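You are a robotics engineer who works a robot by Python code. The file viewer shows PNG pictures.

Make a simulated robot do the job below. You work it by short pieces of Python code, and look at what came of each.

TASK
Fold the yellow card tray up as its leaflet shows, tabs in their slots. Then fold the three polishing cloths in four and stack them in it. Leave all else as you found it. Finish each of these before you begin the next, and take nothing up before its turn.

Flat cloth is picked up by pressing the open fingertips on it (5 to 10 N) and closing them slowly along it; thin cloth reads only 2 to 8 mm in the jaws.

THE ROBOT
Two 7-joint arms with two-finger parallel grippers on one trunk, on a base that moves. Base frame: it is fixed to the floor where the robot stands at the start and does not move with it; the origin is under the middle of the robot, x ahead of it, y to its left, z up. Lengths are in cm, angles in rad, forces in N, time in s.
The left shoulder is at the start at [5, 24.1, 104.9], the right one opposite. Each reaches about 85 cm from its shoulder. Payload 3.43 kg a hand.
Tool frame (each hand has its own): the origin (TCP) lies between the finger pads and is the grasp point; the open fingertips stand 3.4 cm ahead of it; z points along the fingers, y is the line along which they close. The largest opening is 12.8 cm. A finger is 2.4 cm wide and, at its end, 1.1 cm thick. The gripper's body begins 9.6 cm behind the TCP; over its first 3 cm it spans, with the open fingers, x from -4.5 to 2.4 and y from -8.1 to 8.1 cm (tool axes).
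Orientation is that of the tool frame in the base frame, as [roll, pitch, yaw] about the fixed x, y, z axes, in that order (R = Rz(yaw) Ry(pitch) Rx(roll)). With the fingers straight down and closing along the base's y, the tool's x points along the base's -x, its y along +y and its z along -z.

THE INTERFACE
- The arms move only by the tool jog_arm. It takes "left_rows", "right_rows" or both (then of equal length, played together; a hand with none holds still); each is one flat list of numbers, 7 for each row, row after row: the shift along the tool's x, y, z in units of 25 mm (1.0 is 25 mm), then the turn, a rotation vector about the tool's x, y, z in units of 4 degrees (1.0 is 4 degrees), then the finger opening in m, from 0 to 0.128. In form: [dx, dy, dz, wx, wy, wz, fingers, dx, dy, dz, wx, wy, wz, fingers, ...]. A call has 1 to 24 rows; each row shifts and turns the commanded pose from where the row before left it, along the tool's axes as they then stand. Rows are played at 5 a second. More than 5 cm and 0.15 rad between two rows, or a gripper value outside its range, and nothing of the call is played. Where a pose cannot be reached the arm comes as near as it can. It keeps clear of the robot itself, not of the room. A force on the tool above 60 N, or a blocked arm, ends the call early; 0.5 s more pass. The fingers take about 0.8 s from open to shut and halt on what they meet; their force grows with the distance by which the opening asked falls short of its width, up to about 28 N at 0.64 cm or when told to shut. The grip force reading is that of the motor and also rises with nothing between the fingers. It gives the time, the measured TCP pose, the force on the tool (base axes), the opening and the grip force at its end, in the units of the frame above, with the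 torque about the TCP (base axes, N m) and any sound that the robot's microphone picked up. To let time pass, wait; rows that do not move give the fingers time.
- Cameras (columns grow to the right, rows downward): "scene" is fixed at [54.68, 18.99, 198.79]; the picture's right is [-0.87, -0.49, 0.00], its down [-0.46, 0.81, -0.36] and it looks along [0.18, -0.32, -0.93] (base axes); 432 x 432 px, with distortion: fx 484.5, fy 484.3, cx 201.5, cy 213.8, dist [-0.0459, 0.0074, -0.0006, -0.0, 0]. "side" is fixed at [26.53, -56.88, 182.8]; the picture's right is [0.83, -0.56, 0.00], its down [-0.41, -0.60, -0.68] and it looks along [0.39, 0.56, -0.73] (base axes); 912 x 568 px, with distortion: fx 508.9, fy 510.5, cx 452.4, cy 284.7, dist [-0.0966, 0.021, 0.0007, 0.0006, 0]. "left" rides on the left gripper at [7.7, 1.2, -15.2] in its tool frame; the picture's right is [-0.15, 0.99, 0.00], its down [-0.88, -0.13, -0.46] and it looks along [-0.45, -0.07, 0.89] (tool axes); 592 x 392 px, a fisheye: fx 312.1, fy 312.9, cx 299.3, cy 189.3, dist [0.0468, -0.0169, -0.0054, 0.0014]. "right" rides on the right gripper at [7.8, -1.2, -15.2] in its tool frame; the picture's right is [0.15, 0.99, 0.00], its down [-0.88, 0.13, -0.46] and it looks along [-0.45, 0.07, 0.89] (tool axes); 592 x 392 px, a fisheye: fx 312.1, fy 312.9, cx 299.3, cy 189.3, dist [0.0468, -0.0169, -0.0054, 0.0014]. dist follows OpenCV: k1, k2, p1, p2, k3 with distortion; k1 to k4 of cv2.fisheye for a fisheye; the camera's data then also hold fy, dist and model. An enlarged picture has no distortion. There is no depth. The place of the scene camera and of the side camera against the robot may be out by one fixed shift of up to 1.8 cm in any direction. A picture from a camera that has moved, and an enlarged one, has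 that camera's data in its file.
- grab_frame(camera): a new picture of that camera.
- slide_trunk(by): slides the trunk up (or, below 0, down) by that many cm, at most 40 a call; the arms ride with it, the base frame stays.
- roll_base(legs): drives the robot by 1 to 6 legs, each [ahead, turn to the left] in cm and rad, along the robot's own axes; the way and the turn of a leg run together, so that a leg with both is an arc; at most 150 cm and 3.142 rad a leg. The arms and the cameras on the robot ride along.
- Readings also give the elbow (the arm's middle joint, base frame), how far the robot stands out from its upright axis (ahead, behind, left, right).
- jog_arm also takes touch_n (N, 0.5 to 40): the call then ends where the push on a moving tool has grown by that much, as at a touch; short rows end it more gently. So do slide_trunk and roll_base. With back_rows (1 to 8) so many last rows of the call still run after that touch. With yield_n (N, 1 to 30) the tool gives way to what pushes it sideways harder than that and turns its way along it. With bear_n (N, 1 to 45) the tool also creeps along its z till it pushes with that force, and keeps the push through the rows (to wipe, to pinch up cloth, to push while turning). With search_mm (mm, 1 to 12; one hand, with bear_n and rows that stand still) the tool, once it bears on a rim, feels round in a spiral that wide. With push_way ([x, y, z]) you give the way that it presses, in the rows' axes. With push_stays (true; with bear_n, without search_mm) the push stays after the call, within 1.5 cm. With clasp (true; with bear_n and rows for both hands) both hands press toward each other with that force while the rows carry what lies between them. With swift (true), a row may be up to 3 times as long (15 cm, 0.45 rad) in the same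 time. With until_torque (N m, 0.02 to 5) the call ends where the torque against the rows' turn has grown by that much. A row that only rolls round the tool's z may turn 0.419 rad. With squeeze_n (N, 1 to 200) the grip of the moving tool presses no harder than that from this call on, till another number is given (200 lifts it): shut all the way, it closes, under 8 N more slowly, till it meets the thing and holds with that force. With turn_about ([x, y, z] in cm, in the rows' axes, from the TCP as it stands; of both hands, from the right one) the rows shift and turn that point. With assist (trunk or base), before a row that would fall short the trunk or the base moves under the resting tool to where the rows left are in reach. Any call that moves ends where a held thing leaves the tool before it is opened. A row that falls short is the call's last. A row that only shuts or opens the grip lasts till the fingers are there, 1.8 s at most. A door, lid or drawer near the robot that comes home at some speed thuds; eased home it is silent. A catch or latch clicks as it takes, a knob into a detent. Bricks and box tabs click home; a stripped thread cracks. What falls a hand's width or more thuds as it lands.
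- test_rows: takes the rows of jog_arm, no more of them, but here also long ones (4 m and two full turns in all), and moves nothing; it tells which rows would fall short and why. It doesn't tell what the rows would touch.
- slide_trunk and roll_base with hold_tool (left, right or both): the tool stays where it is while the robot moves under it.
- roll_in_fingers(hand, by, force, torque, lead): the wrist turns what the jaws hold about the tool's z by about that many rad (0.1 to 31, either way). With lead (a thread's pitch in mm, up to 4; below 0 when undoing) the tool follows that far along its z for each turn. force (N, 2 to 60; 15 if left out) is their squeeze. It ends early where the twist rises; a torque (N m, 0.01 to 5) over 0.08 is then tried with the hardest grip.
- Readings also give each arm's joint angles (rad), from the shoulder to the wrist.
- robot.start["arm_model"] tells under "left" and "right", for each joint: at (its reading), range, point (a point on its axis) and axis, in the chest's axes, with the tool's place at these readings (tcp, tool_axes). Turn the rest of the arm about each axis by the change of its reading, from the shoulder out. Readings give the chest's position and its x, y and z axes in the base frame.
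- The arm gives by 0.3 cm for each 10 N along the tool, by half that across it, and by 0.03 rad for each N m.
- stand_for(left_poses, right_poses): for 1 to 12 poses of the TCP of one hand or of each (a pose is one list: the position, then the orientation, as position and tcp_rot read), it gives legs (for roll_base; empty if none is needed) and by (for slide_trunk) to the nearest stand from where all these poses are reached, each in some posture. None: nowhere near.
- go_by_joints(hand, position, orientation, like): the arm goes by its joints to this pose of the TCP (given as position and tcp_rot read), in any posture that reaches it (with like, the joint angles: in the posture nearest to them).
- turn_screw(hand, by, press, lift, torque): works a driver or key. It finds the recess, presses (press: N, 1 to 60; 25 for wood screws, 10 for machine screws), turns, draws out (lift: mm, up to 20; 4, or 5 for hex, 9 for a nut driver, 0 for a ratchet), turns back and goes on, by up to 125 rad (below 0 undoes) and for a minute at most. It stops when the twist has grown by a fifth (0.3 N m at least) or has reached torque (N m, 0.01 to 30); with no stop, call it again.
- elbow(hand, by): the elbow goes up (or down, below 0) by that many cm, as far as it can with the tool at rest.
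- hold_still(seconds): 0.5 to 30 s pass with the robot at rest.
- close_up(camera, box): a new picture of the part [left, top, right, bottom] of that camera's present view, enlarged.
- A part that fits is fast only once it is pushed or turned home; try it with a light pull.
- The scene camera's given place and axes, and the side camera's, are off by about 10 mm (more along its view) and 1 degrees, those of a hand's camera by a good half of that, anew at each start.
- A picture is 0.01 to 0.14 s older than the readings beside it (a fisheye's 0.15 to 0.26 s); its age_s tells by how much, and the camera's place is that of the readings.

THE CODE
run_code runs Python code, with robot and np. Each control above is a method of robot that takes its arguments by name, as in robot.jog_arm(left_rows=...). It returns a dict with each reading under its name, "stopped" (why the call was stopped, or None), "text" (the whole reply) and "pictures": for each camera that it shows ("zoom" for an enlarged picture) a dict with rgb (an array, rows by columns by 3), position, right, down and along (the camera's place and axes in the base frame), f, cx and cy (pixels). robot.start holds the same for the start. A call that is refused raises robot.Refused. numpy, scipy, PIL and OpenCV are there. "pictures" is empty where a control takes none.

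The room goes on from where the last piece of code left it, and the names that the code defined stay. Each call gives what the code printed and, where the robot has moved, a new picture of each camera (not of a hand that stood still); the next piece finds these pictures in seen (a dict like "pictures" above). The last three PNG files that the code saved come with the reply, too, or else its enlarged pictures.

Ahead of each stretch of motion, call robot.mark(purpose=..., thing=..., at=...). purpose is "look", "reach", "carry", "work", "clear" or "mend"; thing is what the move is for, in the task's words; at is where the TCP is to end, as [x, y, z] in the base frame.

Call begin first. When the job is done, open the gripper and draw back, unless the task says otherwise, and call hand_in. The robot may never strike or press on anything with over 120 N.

Request:
begin()

```text
The code runs in /workdir/runs/start0.
time: 0.0
left_position: [42.64, 11.05, 99.5]
left_tcp_rot: [-3.14, 0.002, -3.14]
left_force: [0.0, 0.0, 0.0]
left_torque: [0.0, 0.0, 0.0]
left_finger_gap: 12.81
left_finger_force: 0.0
left_joint angles: [2.086, 0.517, -1.655, 1.677, -1.108, 1.691, -1.97]
left_elbow: [29.4, 37.7, 118.5]
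right_position: [39.29, -28.08, 101.16]
right_tcp_rot: [-3.142, 0.0, -3.142]
right_force: [0.0, 0.0, 0.0]
right_torque: [0.0, 0.0, 0.0]
right_finger_gap: 12.81
right_finger_force: 0.0
right_joint angles: [-0.367, 2.353, 0.653, 1.855, -0.841, 1.499, -2.484]
right_elbow: [14.6, -45.3, 125.6]
trunk travel left (down, up): [-22.1, 18.0]
robot x, y, heading: [0.19, -0.01, -0.003]
stands out: [47.0, 28.0, 44.0, 53.0]
chest position: [0.0, 0.0, 104.93]
chest axes: [[1.0, 0.0, 0.0], [0.0, 1.0, 0.0], [0.0, 0.0, 1.0]]
at 0 s; pictures: scene, right, left, side
```

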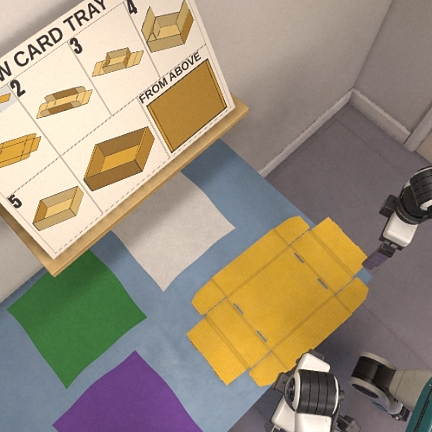

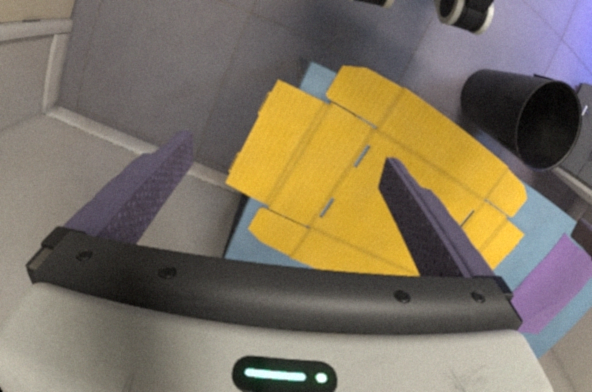

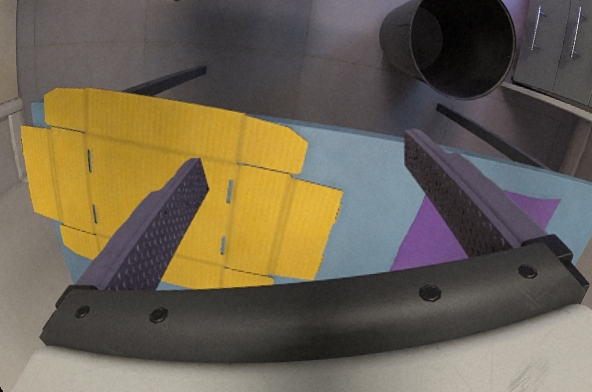

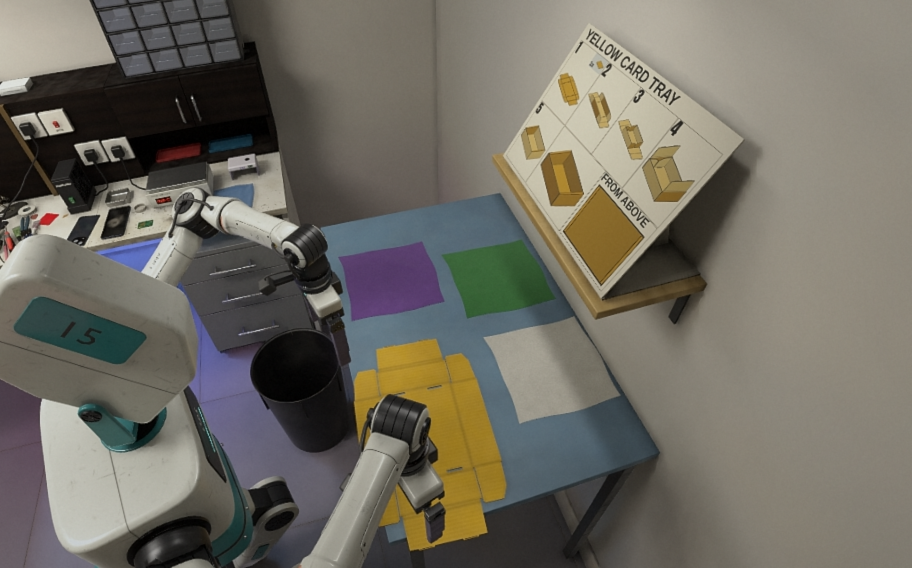

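```python
from PIL import Image
import cv2, os
print(robot.start.keys())
for k,v in robot.start['pictures'].items():
    print(k,{a:(b if a!='rgb' else b.shape) for a,b in v.items()})
print(robot.start['arm_model'])
r=robot.close_up(camera='side',box=[490,10,760,310])
print(r.keys(), r['pictures'].keys())
z=r['pictures']['zoom'];print({a:(b if a!='rgb' else b.shape) for a,b in z.items()})
Image.fromarray(z['rgb']).save('a.png')
r=robot.close_up(camera='scene',box=[0,0,250,270])
Image.fromarray(r['pictures']['zoom']['rgb']).save('b.png')
r=robot.close_up(camera='scene',box=[180,200,380,400])
Image.fromarray(r['pictures']['zoom']['rgb']).save('c.png')
```

```text
dict_keys(['stopped', 'text', 'time', 'left_position', 'left_tcp_rot', 'left_force', 'left_torque', 'left_finger_gap', 'left_finger_force', 'left_joint angles', 'left_elbow', 'right_position', 'right_tcp_rot', 'right_force', 'right_torque', 'right_finger_gap', 'right_finger_force', 'right_joint angles', 'right_elbow', 'trunk travel left (down, up)', 'robot x, y, heading', 'stands out', 'chest position', 'chest axes', 'pictures', 'arm_model'])
scene {'position': array([ 54.68,  18.99, 198.79]), 'right': array([-0.87 , -0.493,  0.   ]), 'down': array([-0.4594,  0.8107, -0.363 ]), 'along': array([ 0.179 , -0.3158, -0.9318]), 'f': 484.5, 'cx': 201.5, 'cy': 213.8, 'fy': 484.3, 'dist': array([-0.0459,  0.0074, -0.0006, -0.    ,  0.    ]), 'model': 'radial', 'age_s': 0.11, 'rgb': (432, 432, 3)}
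right {'position': array([ 31.57, -29.23, 116.35]), 'right': array([-0.1482,  0.9889,  0.0013]), 'down': array([0.8807, 0.1314, 0.4552]), 'along': array([ 0.45  ,  0.0686, -0.8904]), 'f': 312.1, 'cx': 299.3, 'cy': 189.3, 'fy': 312.9, 'dist': array([ 0.0468, -0.0169, -0.0054,  0.0014]), 'model': 'fisheye', 'age_s': 0.255, 'rgb': (392, 592, 3)}
left {'position': array([ 34.8 ,  12.2 , 114.76]), 'right': array([ 0.1435,  0.9897, -0.0016]), 'down': array([ 0.8808, -0.127 ,  0.4561]), 'along': array([ 0.4512, -0.0668, -0.8899]), 'f': 312.1, 'cx': 299.3, 'cy': 189.3, 'fy': 312.9, 'dist': array([ 0.0468, -0.0169, -0.0054,  0.0014]), 'model': 'fisheye', 'age_s': 0.186, 'rgb': (392, 592, 3)}
side {'position': array([ 26.53, -56.88, 182.8 ]), 'right': array([ 0.8254, -0.5645,  0.    ]), 'down': array([-0.4116, -0.6019, -0.6843]), 'along': array([ 0.3863,  0.5649, -0.7292]), 'f': 508.9, 'cx': 452.4, 'cy': 284.7, 'fy': 510.5, 'dist': array([-0.0966,  0.021 ,  0.0007,  0.0006,  0.    ]), 'model': 'radial', 'age_s': 0.125, 'rgb': (568, 912, 3)}
{'left': {'at': [2.08567, 0.51749, -1.65527, 1.67796, -1.10811, 1.69122, -1.9703], 'range': [[-1.15192, 2.96706], [-0.40143, 2.56563], [-2.56563, 2.56563], [0.03491, 2.51327], [-2.86234, 2.86234], [-2.00713, 2.00713], [-3.00197, 3.00197]], 'point': [[5.0, 17.68, 0.0], [5.0, 24.12, 0.0], [12.03, 28.72, 3.98], [29.39, 37.72, 13.6], [34.71, 29.74, 15.67], [42.61, 11.1, 18.17], [42.61, 11.09, 12.67]], 'axis': [[0.0, -1.0, 0.0], [-0.4924, 0.0, 0.8704], [-0.7564, -0.4947, -0.4279], [0.4543, 0.0734, -0.8878], [-0.387, 0.9139, -0.1225], [0.9208, 0.39, 0.0006], [-0.0014, 0.002, 1.0]], 'slides': [False, False, False, False, False, False, False], 'tcp': [42.64, 11.05, -5.43], 'tool_axes': [[-1.0, -0.0012, -0.0014], [-0.0012, 1.0, -0.002], [0.0014, -0.002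, -1.0]]}, 'right': {'at': [-0.36634, 2.35218, 0.6531, 1.85494, -0.84177, 1.49906, -2.48378], 'range': [[-1.15192, 2.96706], [-0.40143, 2.56563], [-2.56563, 2.56563], [0.03491, 2.51327], [-2.86234, 2.86234], [-2.00713, 2.00713], [-3.00197, 3.00197]], 'point': [[5.0, -17.67, 0.0], [5.0, -24.11, 0.0], [7.35, -30.72, 6.11], [14.61, -45.27, 20.62], [23.18, -40.54, 21.27], [39.28, -28.1, 19.82], [39.28, -28.09, 14.32]], 'axis': [[0.0, -1.0, 0.0], [-0.9336, 0.0, 0.3583], [0.2523, -0.71, 0.6575], [-0.3653, 0.5593, 0.7442], [0.7894, 0.6098, -0.0708], [-0.6114, 0.7913, 0.0003], [0.0005, 0.0007, -1.0]], 'slides': [False, False, False, False, False, False, False], 'tcp': [39.29, -28.08, -3.78], 'tool_axes': [[-1.0, 0.0001, -0.0005], [0.0001, 1.0, 0.0007], [0.0005, 0.0007, -1.0]]}}
dict_keys(['stopped', 'text', '1.80 times; it has an f, cx and cy of its own', 'pictures']) dict_keys(['zoom'])
{'position': array([ 26.53, -56.88, 182.8 ]), 'right': array([ 0.8254, -0.5645,  0.    ]), 'down': array([-0.4116, -0.6019, -0.6843]), 'along': array([ 0.3863,  0.5649, -0.7292]), 'f': 916.0, 'cx': 127.7, 'cy': 524.9, 'age_s': 0.125, 'rgb': (572, 912, 3)}
at 0 s; pictures: a.png, b.png, c.png
```

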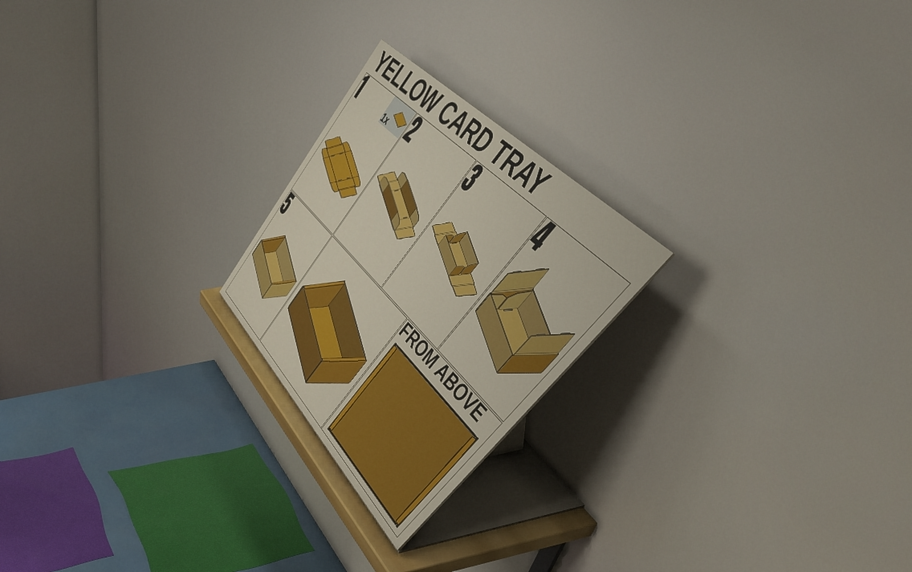

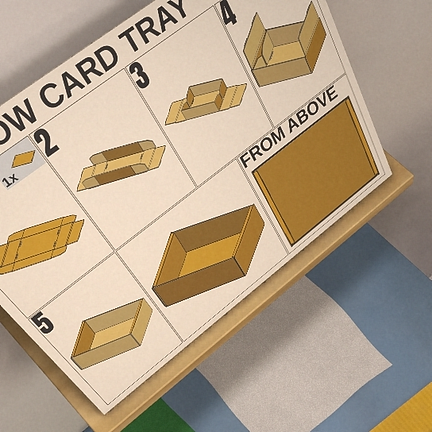

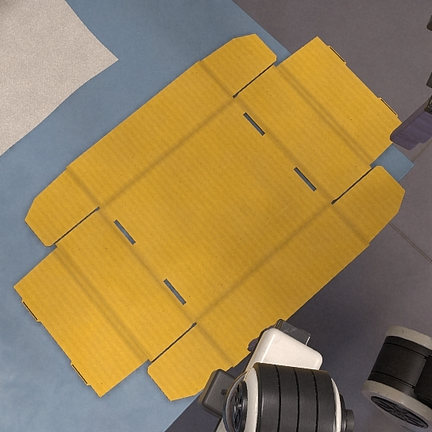

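```python
def zoom(cam,box):
    r=robot.close_up(camera=cam,box=box); return r['pictures']['zoom']
def save(img,name,s=1):
    if isinstance(img,dict): img=img['rgb']
    im=Image.fromarray(np.ascontiguousarray(img))
    if s!=1: im=im.resize((int(im.width*s),int(im.height*s)),Image.LANCZOS)
    im.save(name)
ims=[zoom('scene',b)['rgb'] for b in ([28,66,100,138],[82,26,154,98],[132,-0,204,72],[22,172,94,244],[80,122,160,202],[145,75,235,165])]
print([i.shape for i in ims])
save(np.vstack([np.hstack(ims[:3]),np.hstack(ims[3:])]),'a.png')
z=zoom('side',[570,70,722,220]);save(z,'b.png',1.3)
z=zoom('side',[620,130,720,220]);save(z,'c.png',1.3)
```

```text
[(432, 432, 3), (432, 432, 3), (432, 432, 3), (432, 432, 3), (432, 432, 3), (432, 432, 3)]
at 0 s; pictures: a.png, b.png, c.png
```

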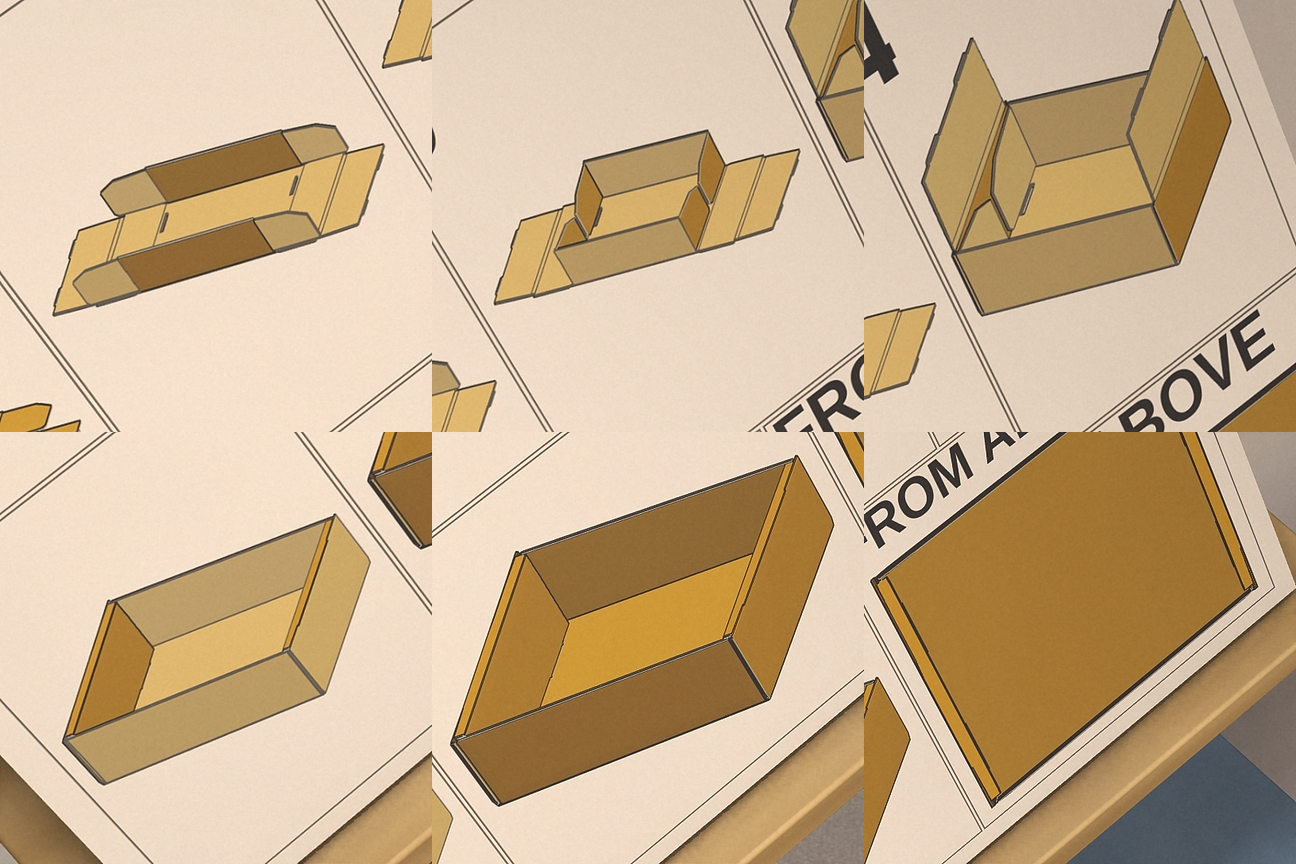

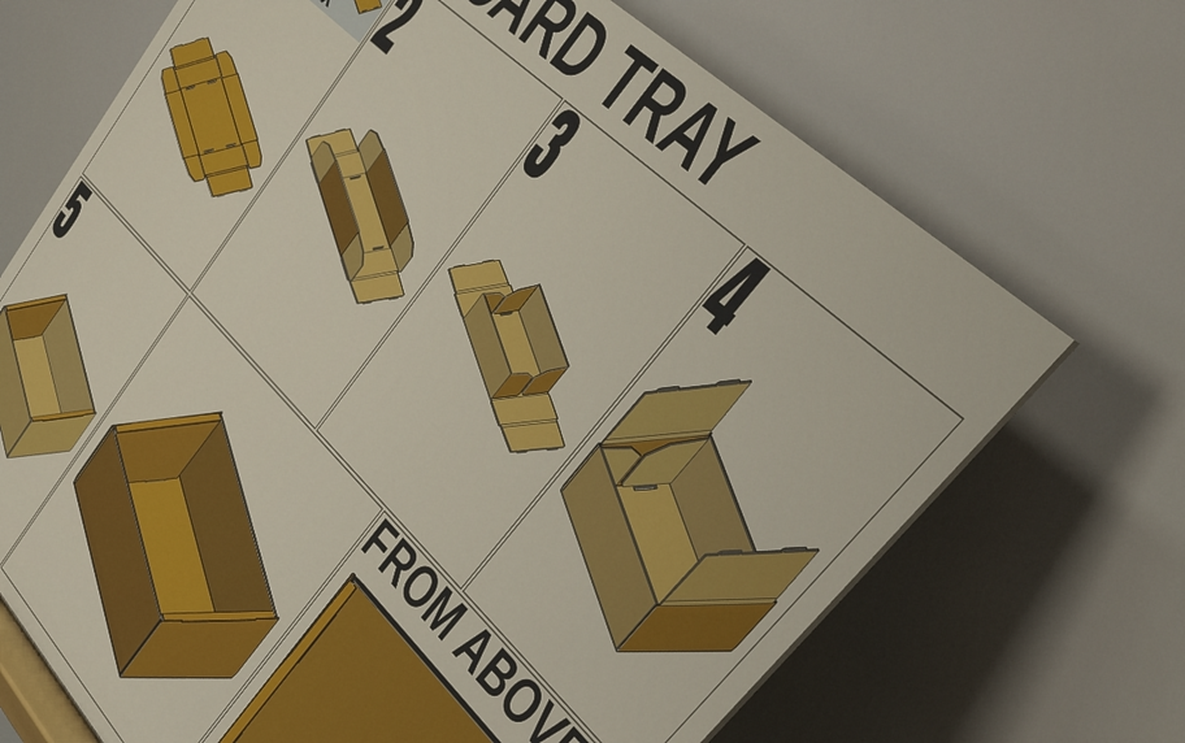

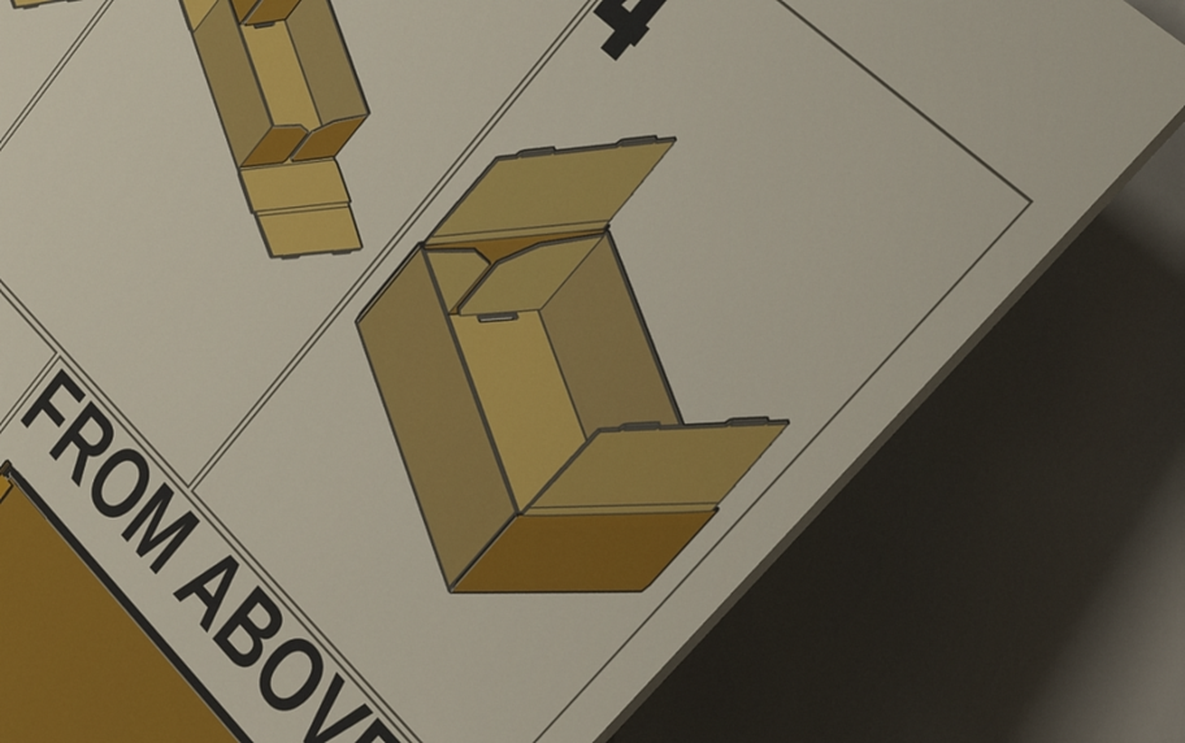

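```python
from scipy.spatial.transform import Rotation as Rot
def proj(c,P):
    P=np.atleast_2d(np.asarray(P,float))-c['position']
    X=P@c['right'];Y=P@c['down'];Z=P@c['along']
    f=c['f'];fy=c.get('fy',f);m=c.get('model')
    if m=='fisheye':
        r=np.hypot(X,Y)+1e-12;th=np.arctan2(r,Z);k=c['dist']
        td=th*(1+k[0]*th**2+k[1]*th**4+k[2]*th**6+k[3]*th**8)
        x=X/r*td;y=Y/r*td
    else:
        x=X/Z;y=Y/Z
        if m=='radial':
            k1,k2,p1,p2,k3=c['dist'];r2=x*x+y*y;s=1+k1*r2+k2*r2**2+k3*r2**3
            x,y=x*s+2*p1*x*y+p2*(r2+2*x*x),y*s+p1*(r2+2*y*y)+2*p2*x*y
    return np.stack([f*x+c['cx'],fy*y+c['cy']],1)
def ray(c,uv):
    uv=np.atleast_2d(np.asarray(uv,float));f=c['f'];fy=c.get('fy',f);m=c.get('model')
    K=np.array([[f,0,c['cx']],[0,fy,c['cy']],[0,0,1.]])
    if m=='fisheye':
        x=(uv[:,0]-c['cx'])/f;y=(uv[:,1]-c['cy'])/fy;td=np.hypot(x,y)+1e-12;th=td.copy();k=c['dist']
        for i in range(30): th=td/(1+k[0]*th**2+k[1]*th**4+k[2]*th**6+k[3]*th**8)
        v=np.stack([np.sin(th)*x/td,np.sin(th)*y/td,np.cos(th)],1)
    else:
        if m=='radial': n=cv2.undistortPoints(uv[:,None],K,np.array(c['dist'],float))[:,0]
        else: n=np.stack([(uv[:,0]-c['cx'])/f,(uv[:,1]-c['cy'])/fy],1)
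        v=np.c_[n,np.ones(len(n))]
    d=v@np.array([c['right'],c['down'],c['along']]);return d/np.linalg.norm(d,axis=1,keepdims=True)
def onz(c,uv,z):
    d=ray(c,uv);t=(z-c['position'][2])/d[:,2];return c['position']+d*t[:,None]
def tri(obs):
    A=np.zeros((3,3));b=np.zeros(3);L=[]
    for c,uv in obs:
        d=ray(c,uv)[0];M=np.eye(3)-np.outer(d,d);A+=M;b+=M@c['position'];L.append((M,c['position']))
    p=np.linalg.solve(A,b);return p,[round(float(np.linalg.norm(M@(p-o))),2) for M,o in L]
def ortho(c,z,x0,x1,y0,y1,s=15,grid=5):
    # picture: up=+x, left=+y
    xs=np.arange(x1,x0,-1/s);ys=np.arange(y1,y0,-1/s)
    X,Y=np.meshgrid(xs,ys,indexing='ij');uv=proj(c,np.stack([X.ravel(),Y.ravel(),np.full(X.size,z)],1)).astype(np.float32)
    im=cv2.remap(np.ascontiguousarray(c['rgb']),uv[:,0].reshape(X.shape),uv[:,1].reshape(X.shape),cv2.INTER_CUBIC)
    if grid:
        o=im.copy()
        for x in np.arange(np.ceil(x0/grid)*grid,x1,grid):
            r=int(round((x1-x)*s));cv2.line(o,(0,r),(o.shape[1],r),(255,255,255),1);cv2.putText(im,'%d'%x,(2,r-2),0,.4,(255,0,0),1)
        for y in np.arange(np.ceil(y0/grid)*grid,y1,grid):
            r=int(round((y1-y)*s));cv2.line(o,(r,0),(r,o.shape[0]),(255,255,255),1);cv2.putText(im,'%d'%y,(r+2,12),0,.4,(255,0,0),1)
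        im=cv2.addWeighted(im,.78,o,.22,0)
    return im
S0=robot.start['pictures']
zs=zoom('scene',[180,200,380,400]); zd=zoom('side',[330,320,530,560])
save(zd,'a.png',1.5)
save(S0['left'],'b.png',2.2);save(S0['right'],'c.png',2.2)
print(tri([(S0['scene'],[234.5,229]),(S0['side'],[518.5,422])]))
print(tri([(S0['scene'],[164,291]),(S0['side'],[484,337])]))
print(tri([(S0['scene'],[146,316]),(S0['side'],[468,318])]))
print(tri([(S0['scene'],[66,387]),(S0['side'],[443,254])]))
print(tri([(S0['scene'],[136,351]),(S0['side'],[444,302])]))
```

```text
(array([ 67.95315927, -20.9724831 ,  82.93697272]), [0.37, 0.37])
(array([75.30166689,  1.51296338, 83.28113658]), [0.45, 0.45])
(array([75.85677039,  8.80180618, 82.93418225]), [0.33, 0.33])
(array([83.16194665, 31.43369159, 83.558889  ]), [0.46, 0.46])
(array([73.73396137, 16.80160638, 82.86476652]), [0.45, 0.45])
at 0 s; pictures: a.png, b.png, c.png
```

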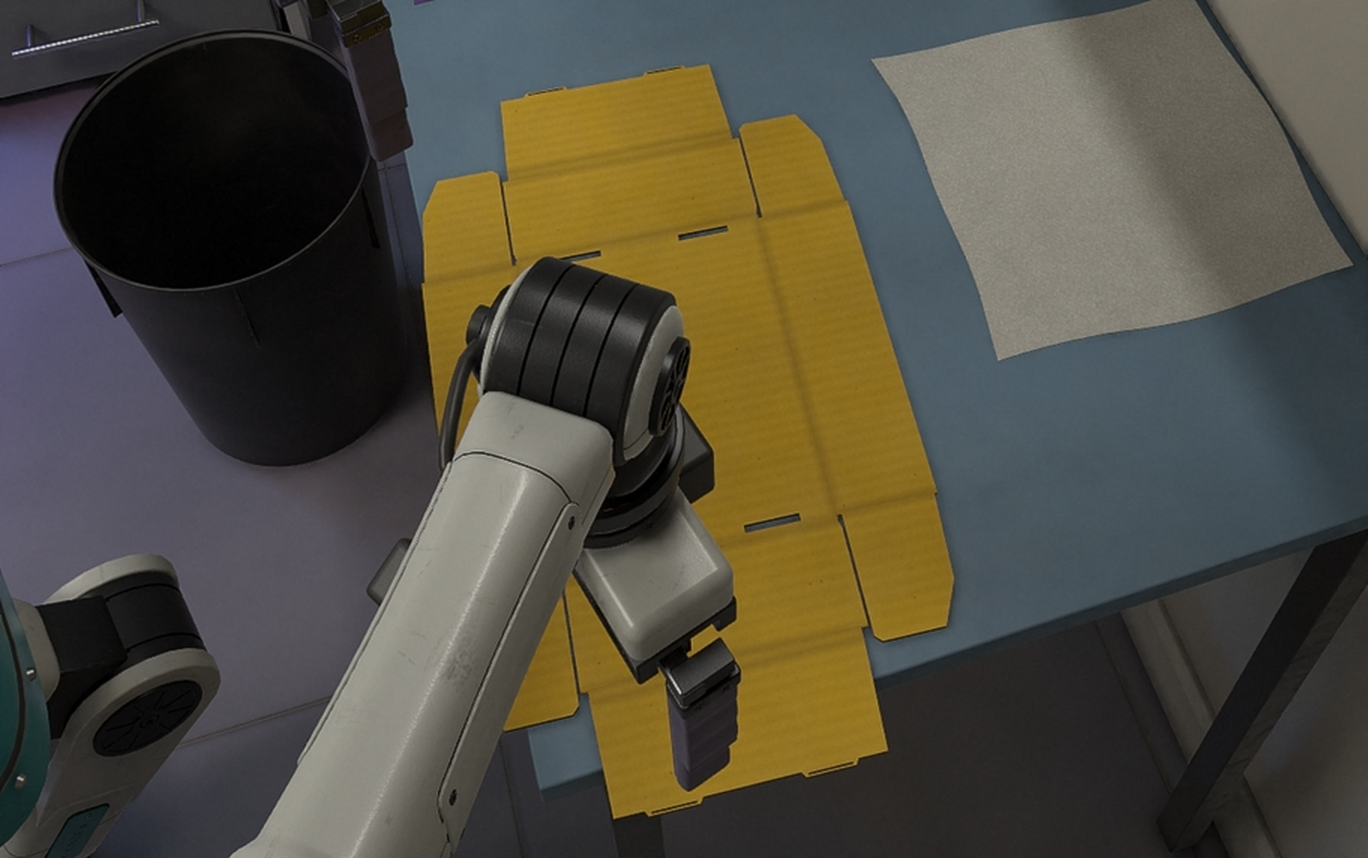

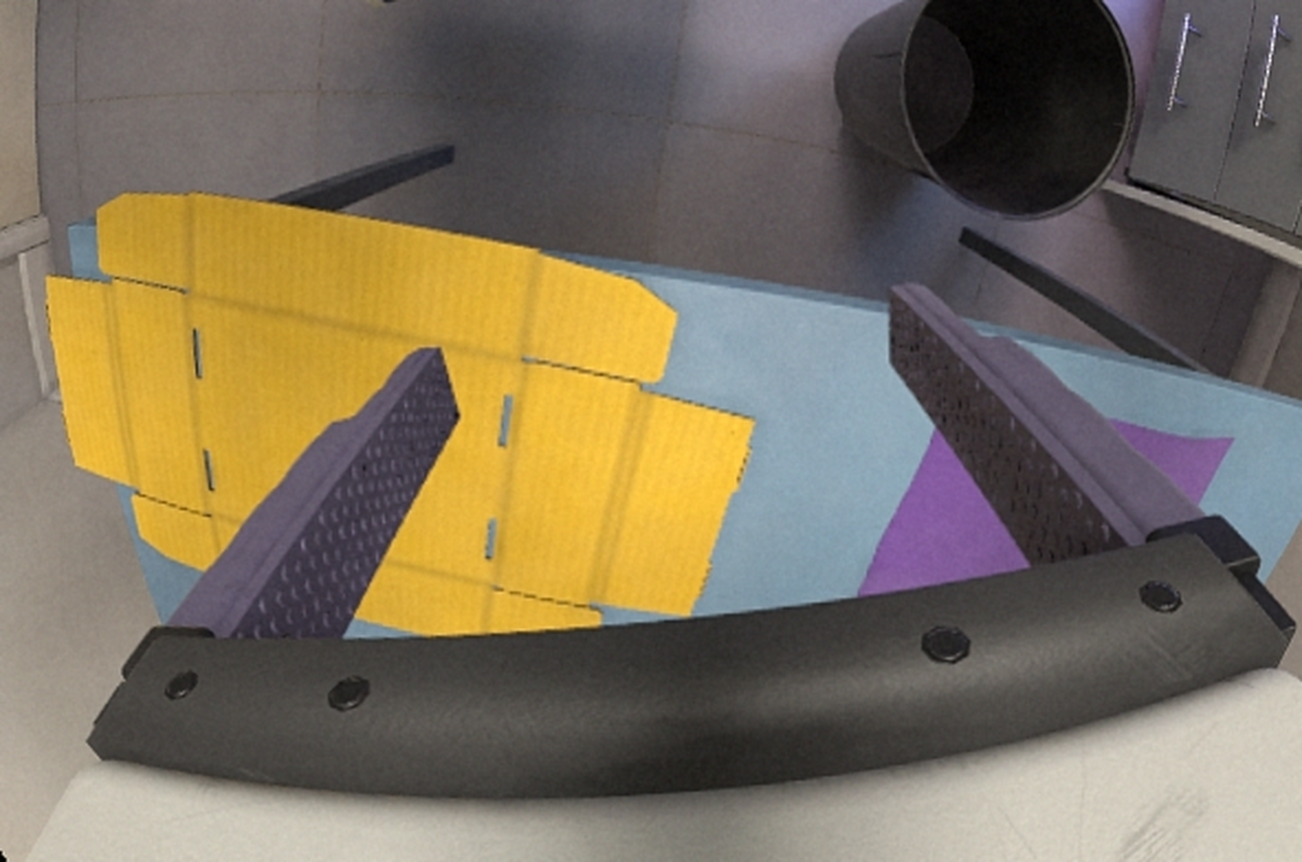

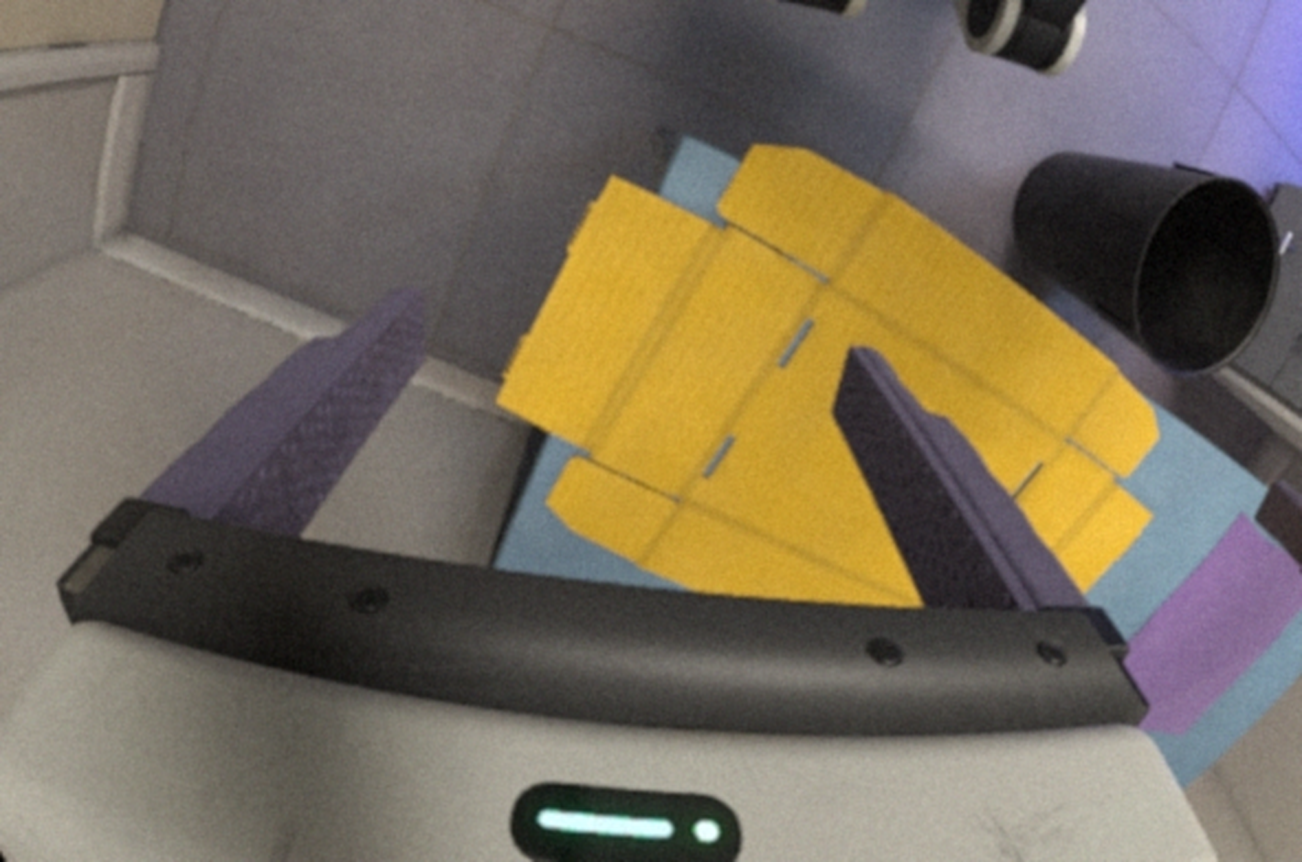

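```python
save(np.hstack([ortho(S0['scene'],83,20,110,-45,55,s=8),ortho(S0['side'],83,20,110,-45,55,s=8)]),'a.png')
save(np.vstack([ortho(zs,83,20,70,-40,20,s=13),ortho(zd,83,20,70,-40,20,s=13)]),'b.png')
save(np.vstack([ortho(S0['left'],83,20,70,-40,20,s=13),ortho(S0['right'],83,20,70,-40,20,s=13)]),'c.png')
```

```text
at 0 s; pictures: a.png, b.png, c.png
```

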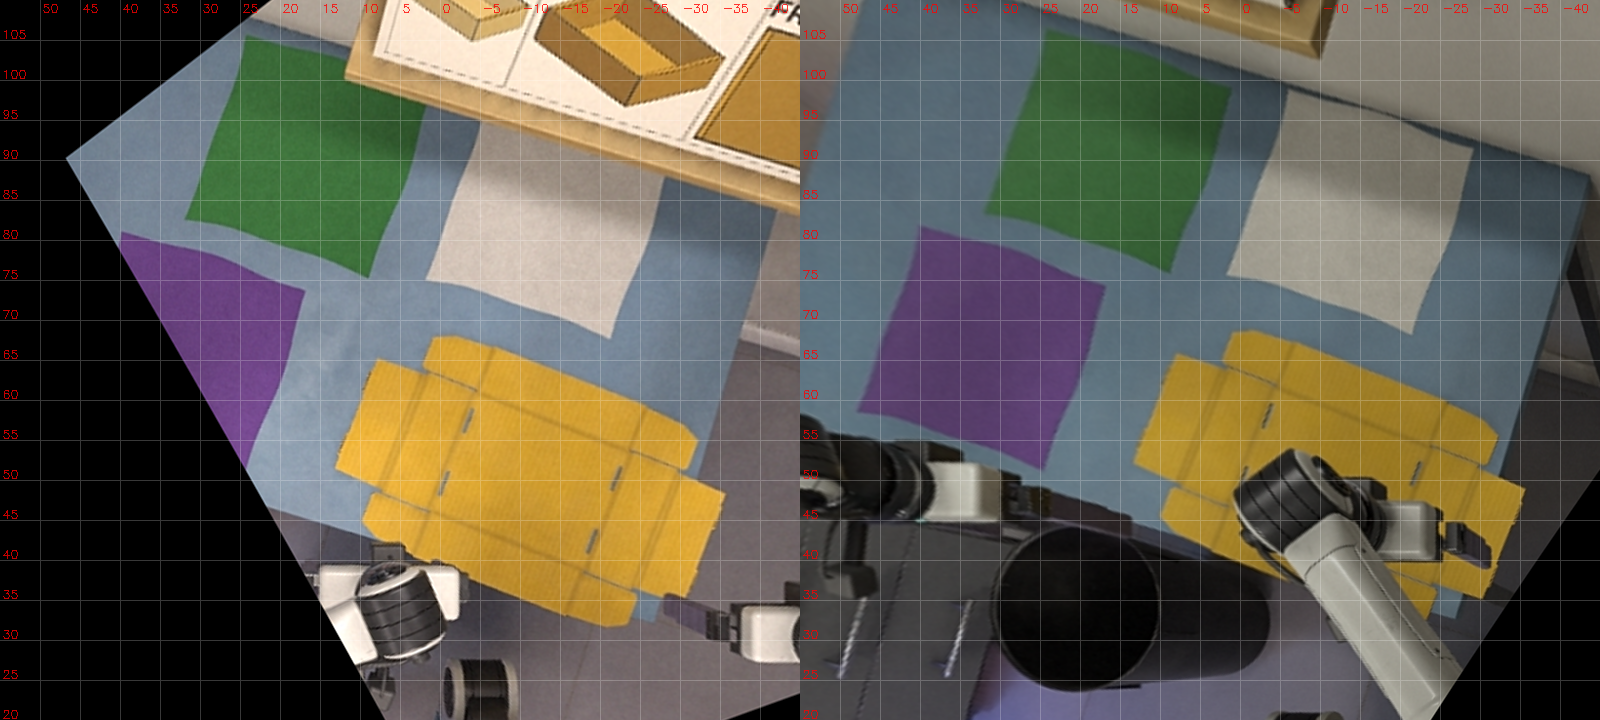

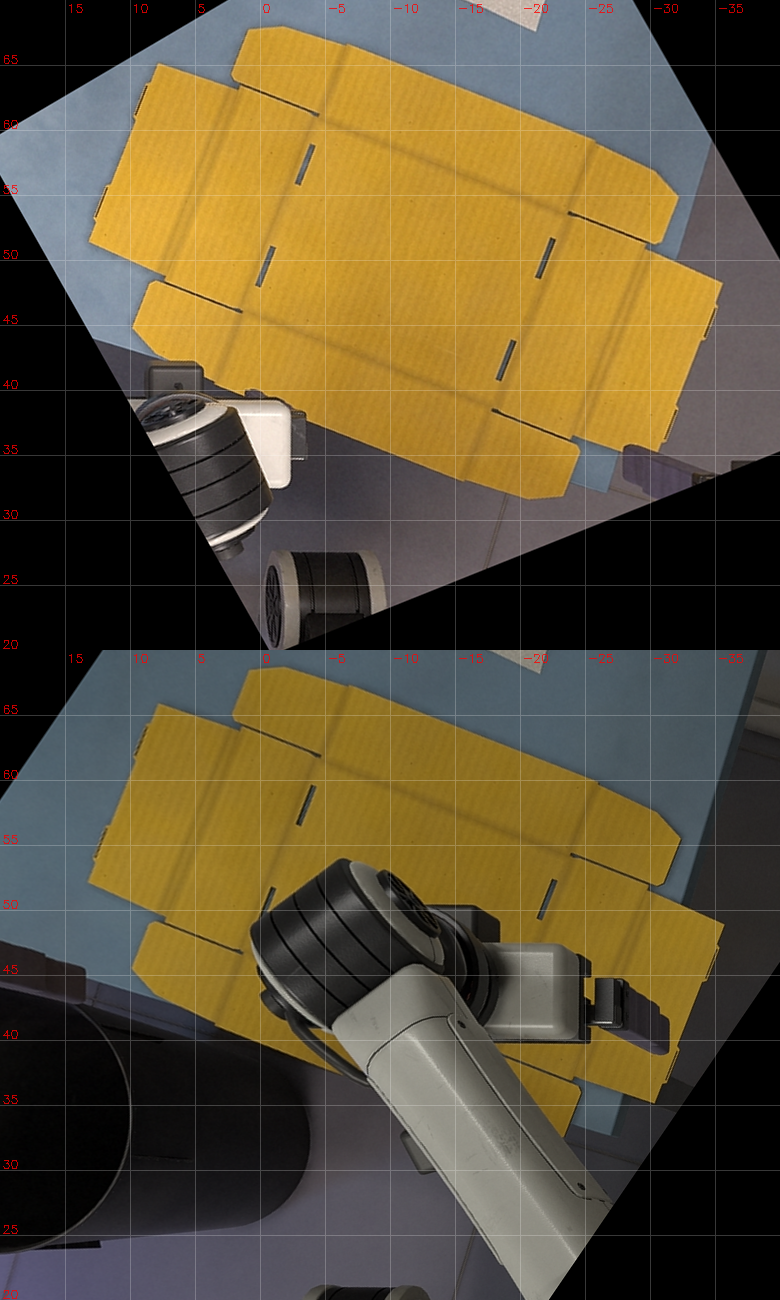

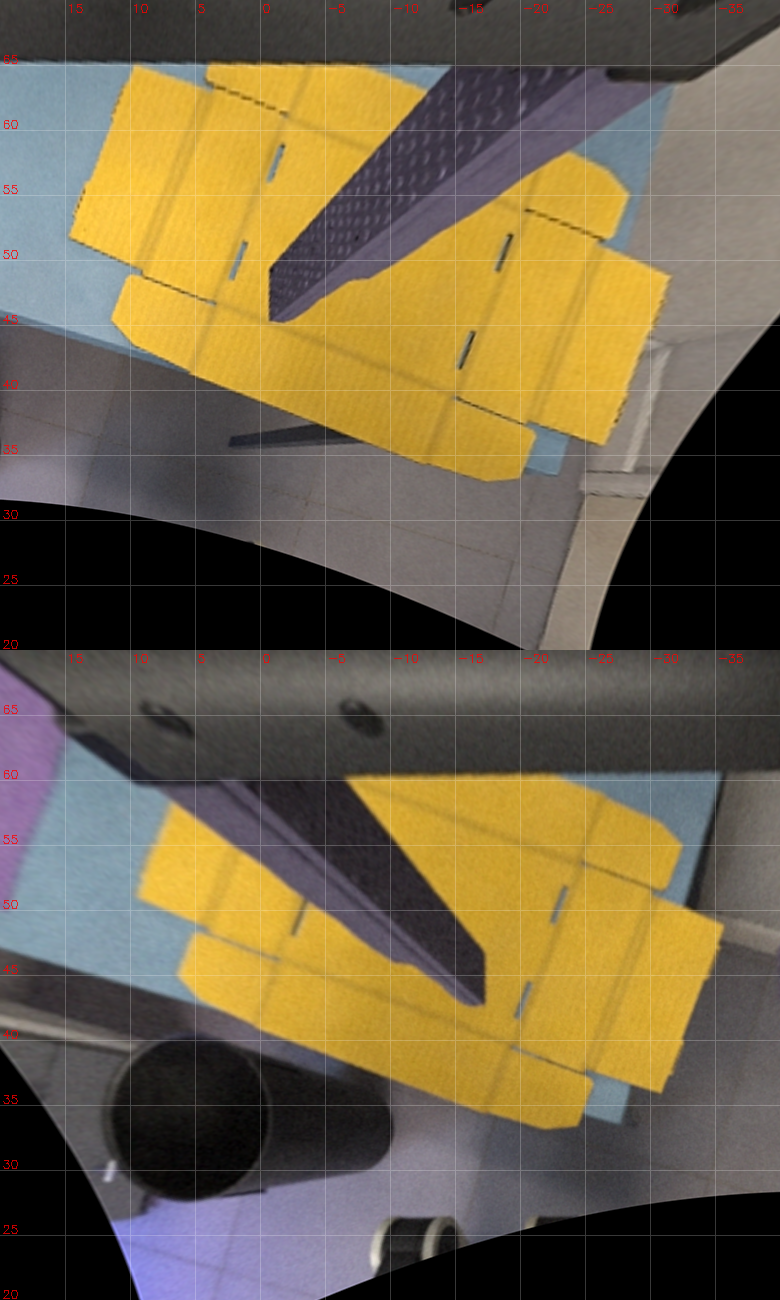

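```python
from scipy.optimize import least_squares
O={'scene':dict(A=(305,164),B=(265,266),C=(546,258),D=(507,360),a=(319,114),b=(242,311),c=(569,213),d=(492,410),p=(158,63),q=(89,241),r=(723,283)),
'side':dict(A=(306,155),C=(547,249),a=(321,106),b=(242,302),c=(571,205),p=(158,54),q=(88,232),r=(724,275),s=(654,452)),
'left':dict(A=(276,162),B=(238,260),C=(504,252),D=(466,349),a=(288,114),b=(216,303),c=(526,210),d=(453,397),p=(134,65),q=(69,236),r=(670,276),s=(604,445)),
'right':dict(C=(559,254),D=(523,350),b=(281,310),c=(581,211),d=(511,397),q=(137,246),r=(724,275),s=(661,442))}
cams={'scene':zs,'side':zd,'left':S0['left'],'right':S0['right']}
names=list('ABCDabcdpqrs')
UV={k:{n:proj(cams[k],[70-v[1]/13,20-v[0]/13,83])[0] for n,v in O[k].items()} for k in O}
def adj(c,p):
    c=dict(c);R=Rot.from_rotvec(p[3:]).as_matrix();c['position']=c['position']+p[:3]
    for k in('right','down','along'):c[k]=R@c[k]
    return c
def res(x):
    r=[];z=x[24];sh=x[25:28];P=x[28:].reshape(-1,2)
    for i,k in enumerate(O):
        p=x[6*i:6*i+6].copy();fix=k in('scene','side')
        r+=list(p[:3]/(.6 if fix else .35))+list(p[3:]/(.01 if fix else .006))
        if fix:p[:3]+=sh
        c=adj(cams[k],p)
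        for n,uv in UV[k].items():
            r+=list((onz(c,uv,z)[0,:2]-P[names.index(n)])/.08)
    return np.array(r+list(sh/.9))
x0=np.r_[np.zeros(24),82,0,0,0,np.tile([50,-10],12)]
s=least_squares(res,x0);print(s.cost,s.x[24:28]);print(s.x[:24].reshape(4,6).round(3))
print(np.sqrt(np.diag(np.linalg.inv(s.jac.T@s.jac)))[24:30])
PP=dict(zip(names,s.x[28:].reshape(-1,2)))
for n in names:print(n,PP[n].round(2))
BA0=s.x
```

```text
14.163916690546463 [80.06179646  0.36099358  0.26894533  0.3211081 ]
[[ 0.292  0.267  0.284  0.007 -0.009  0.007]
 [-0.131 -0.148 -0.141 -0.009 -0.005  0.006]
 [ 0.145 -0.404 -0.51  -0.006  0.003  0.004]
 [-0.199  0.363  0.461  0.01   0.004 -0.006]]
[0.41397683 0.58550647 0.5267568  0.69202248 0.3502694  0.27650727]
A [59.39 -2.73]
B [51.27  0.38]
C [ 52.09 -21.77]
D [ 44.   -18.69]
a [63.33 -3.8 ]
b [47.68  2.16]
c [ 55.64 -23.62]
d [ 40.02 -17.6 ]
p [67.29  9.  ]
q [53.16 14.37]
r [ 50.18 -35.73]
s [ 36.09 -30.31]
at 0 s; pictures: none, as the robot has not moved
```

```python
CAL={}
for i,k in enumerate(O):
    p=BA0[6*i:6*i+6].copy()
    if k in('scene','side'):p[:3]+=BA0[25:28]
    CAL[k]=p
def Z(cam,box): return adj(zoom(cam,box),CAL[cam])
def G(cam): return adj(robot.grab_frame(camera=cam)['pictures'][cam],CAL[cam])
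def plane(cs,o,eu,ev,u0,u1,v0,v1,s=25,grid=1):
    # picture: right=+eu, up=+ev
    us=np.arange(u0,u1,1/s);vs=np.arange(v1,v0,-1/s);V,U=np.meshgrid(vs,us,indexing='ij')
    P=np.asarray(o)+U.reshape(-1,1)*eu+V.reshape(-1,1)*ev;im=np.zeros(U.shape+(3,),np.uint8)
    if isinstance(cs,dict):cs=[cs]
    for c in cs:
        uv=proj(c,P).astype(np.float32);a=uv[:,0].reshape(U.shape);b=uv[:,1].reshape(U.shape)
        m=(a>1)&(b>1)&(a<c['rgb'].shape[1]-2)&(b<c['rgb'].shape[0]-2)
        im[m]=cv2.remap(np.ascontiguousarray(c['rgb']),a,b,cv2.INTER_CUBIC)[m]
    if grid:
        o=im.copy()
        for u in np.arange(np.ceil(u0/grid)*grid,u1,grid):
            r=int(round((u-u0)*s));cv2.line(o,(r,0),(r,o.shape[0]),(255,255,255),1);cv2.putText(im,'%g'%u,(r+1,11),0,.36,(255,0,0),1)
        for v in np.arange(np.ceil(v0/grid)*grid,v1,grid):
            r=int(round((v1-v)*s));cv2.line(o,(0,r),(o.shape[1],r),(255,255,255),1);cv2.putText(im,'%g'%v,(1,r-2),0,.36,(255,0,0),1)
        im=cv2.addWeighted(im,.85,o,.15,0)
    return im
C0=np.r_[(PP['a']+PP['b']+PP['c']+PP['d'])/4,80.06]
eu=np.r_[(PP['c']+PP['d']-PP['a']-PP['b']),0];eu/=np.linalg.norm(eu);ez=np.array([0,0,1.]);ev=np.cross(ez,eu)
print(C0,eu,ev)
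tiles=[Z('scene',[x,y,x+76,y+76]) for x in(180,242,304) for y in(205,262,319)]
save(plane(tiles,C0,eu,ev,-27,27,-17,17,s=30,grid=2),'a.png')
save(plane(tiles,C0,eu,ev,-27,-7,-16,16,s=45,grid=1),'b.png')
```

```text
[ 51.66681656 -10.71317694  80.06      ] [-0.36171585 -0.93228839  0.        ] [ 0.93228839 -0.36171585  0.        ]
at 0 s; pictures: a.png, b.png
```

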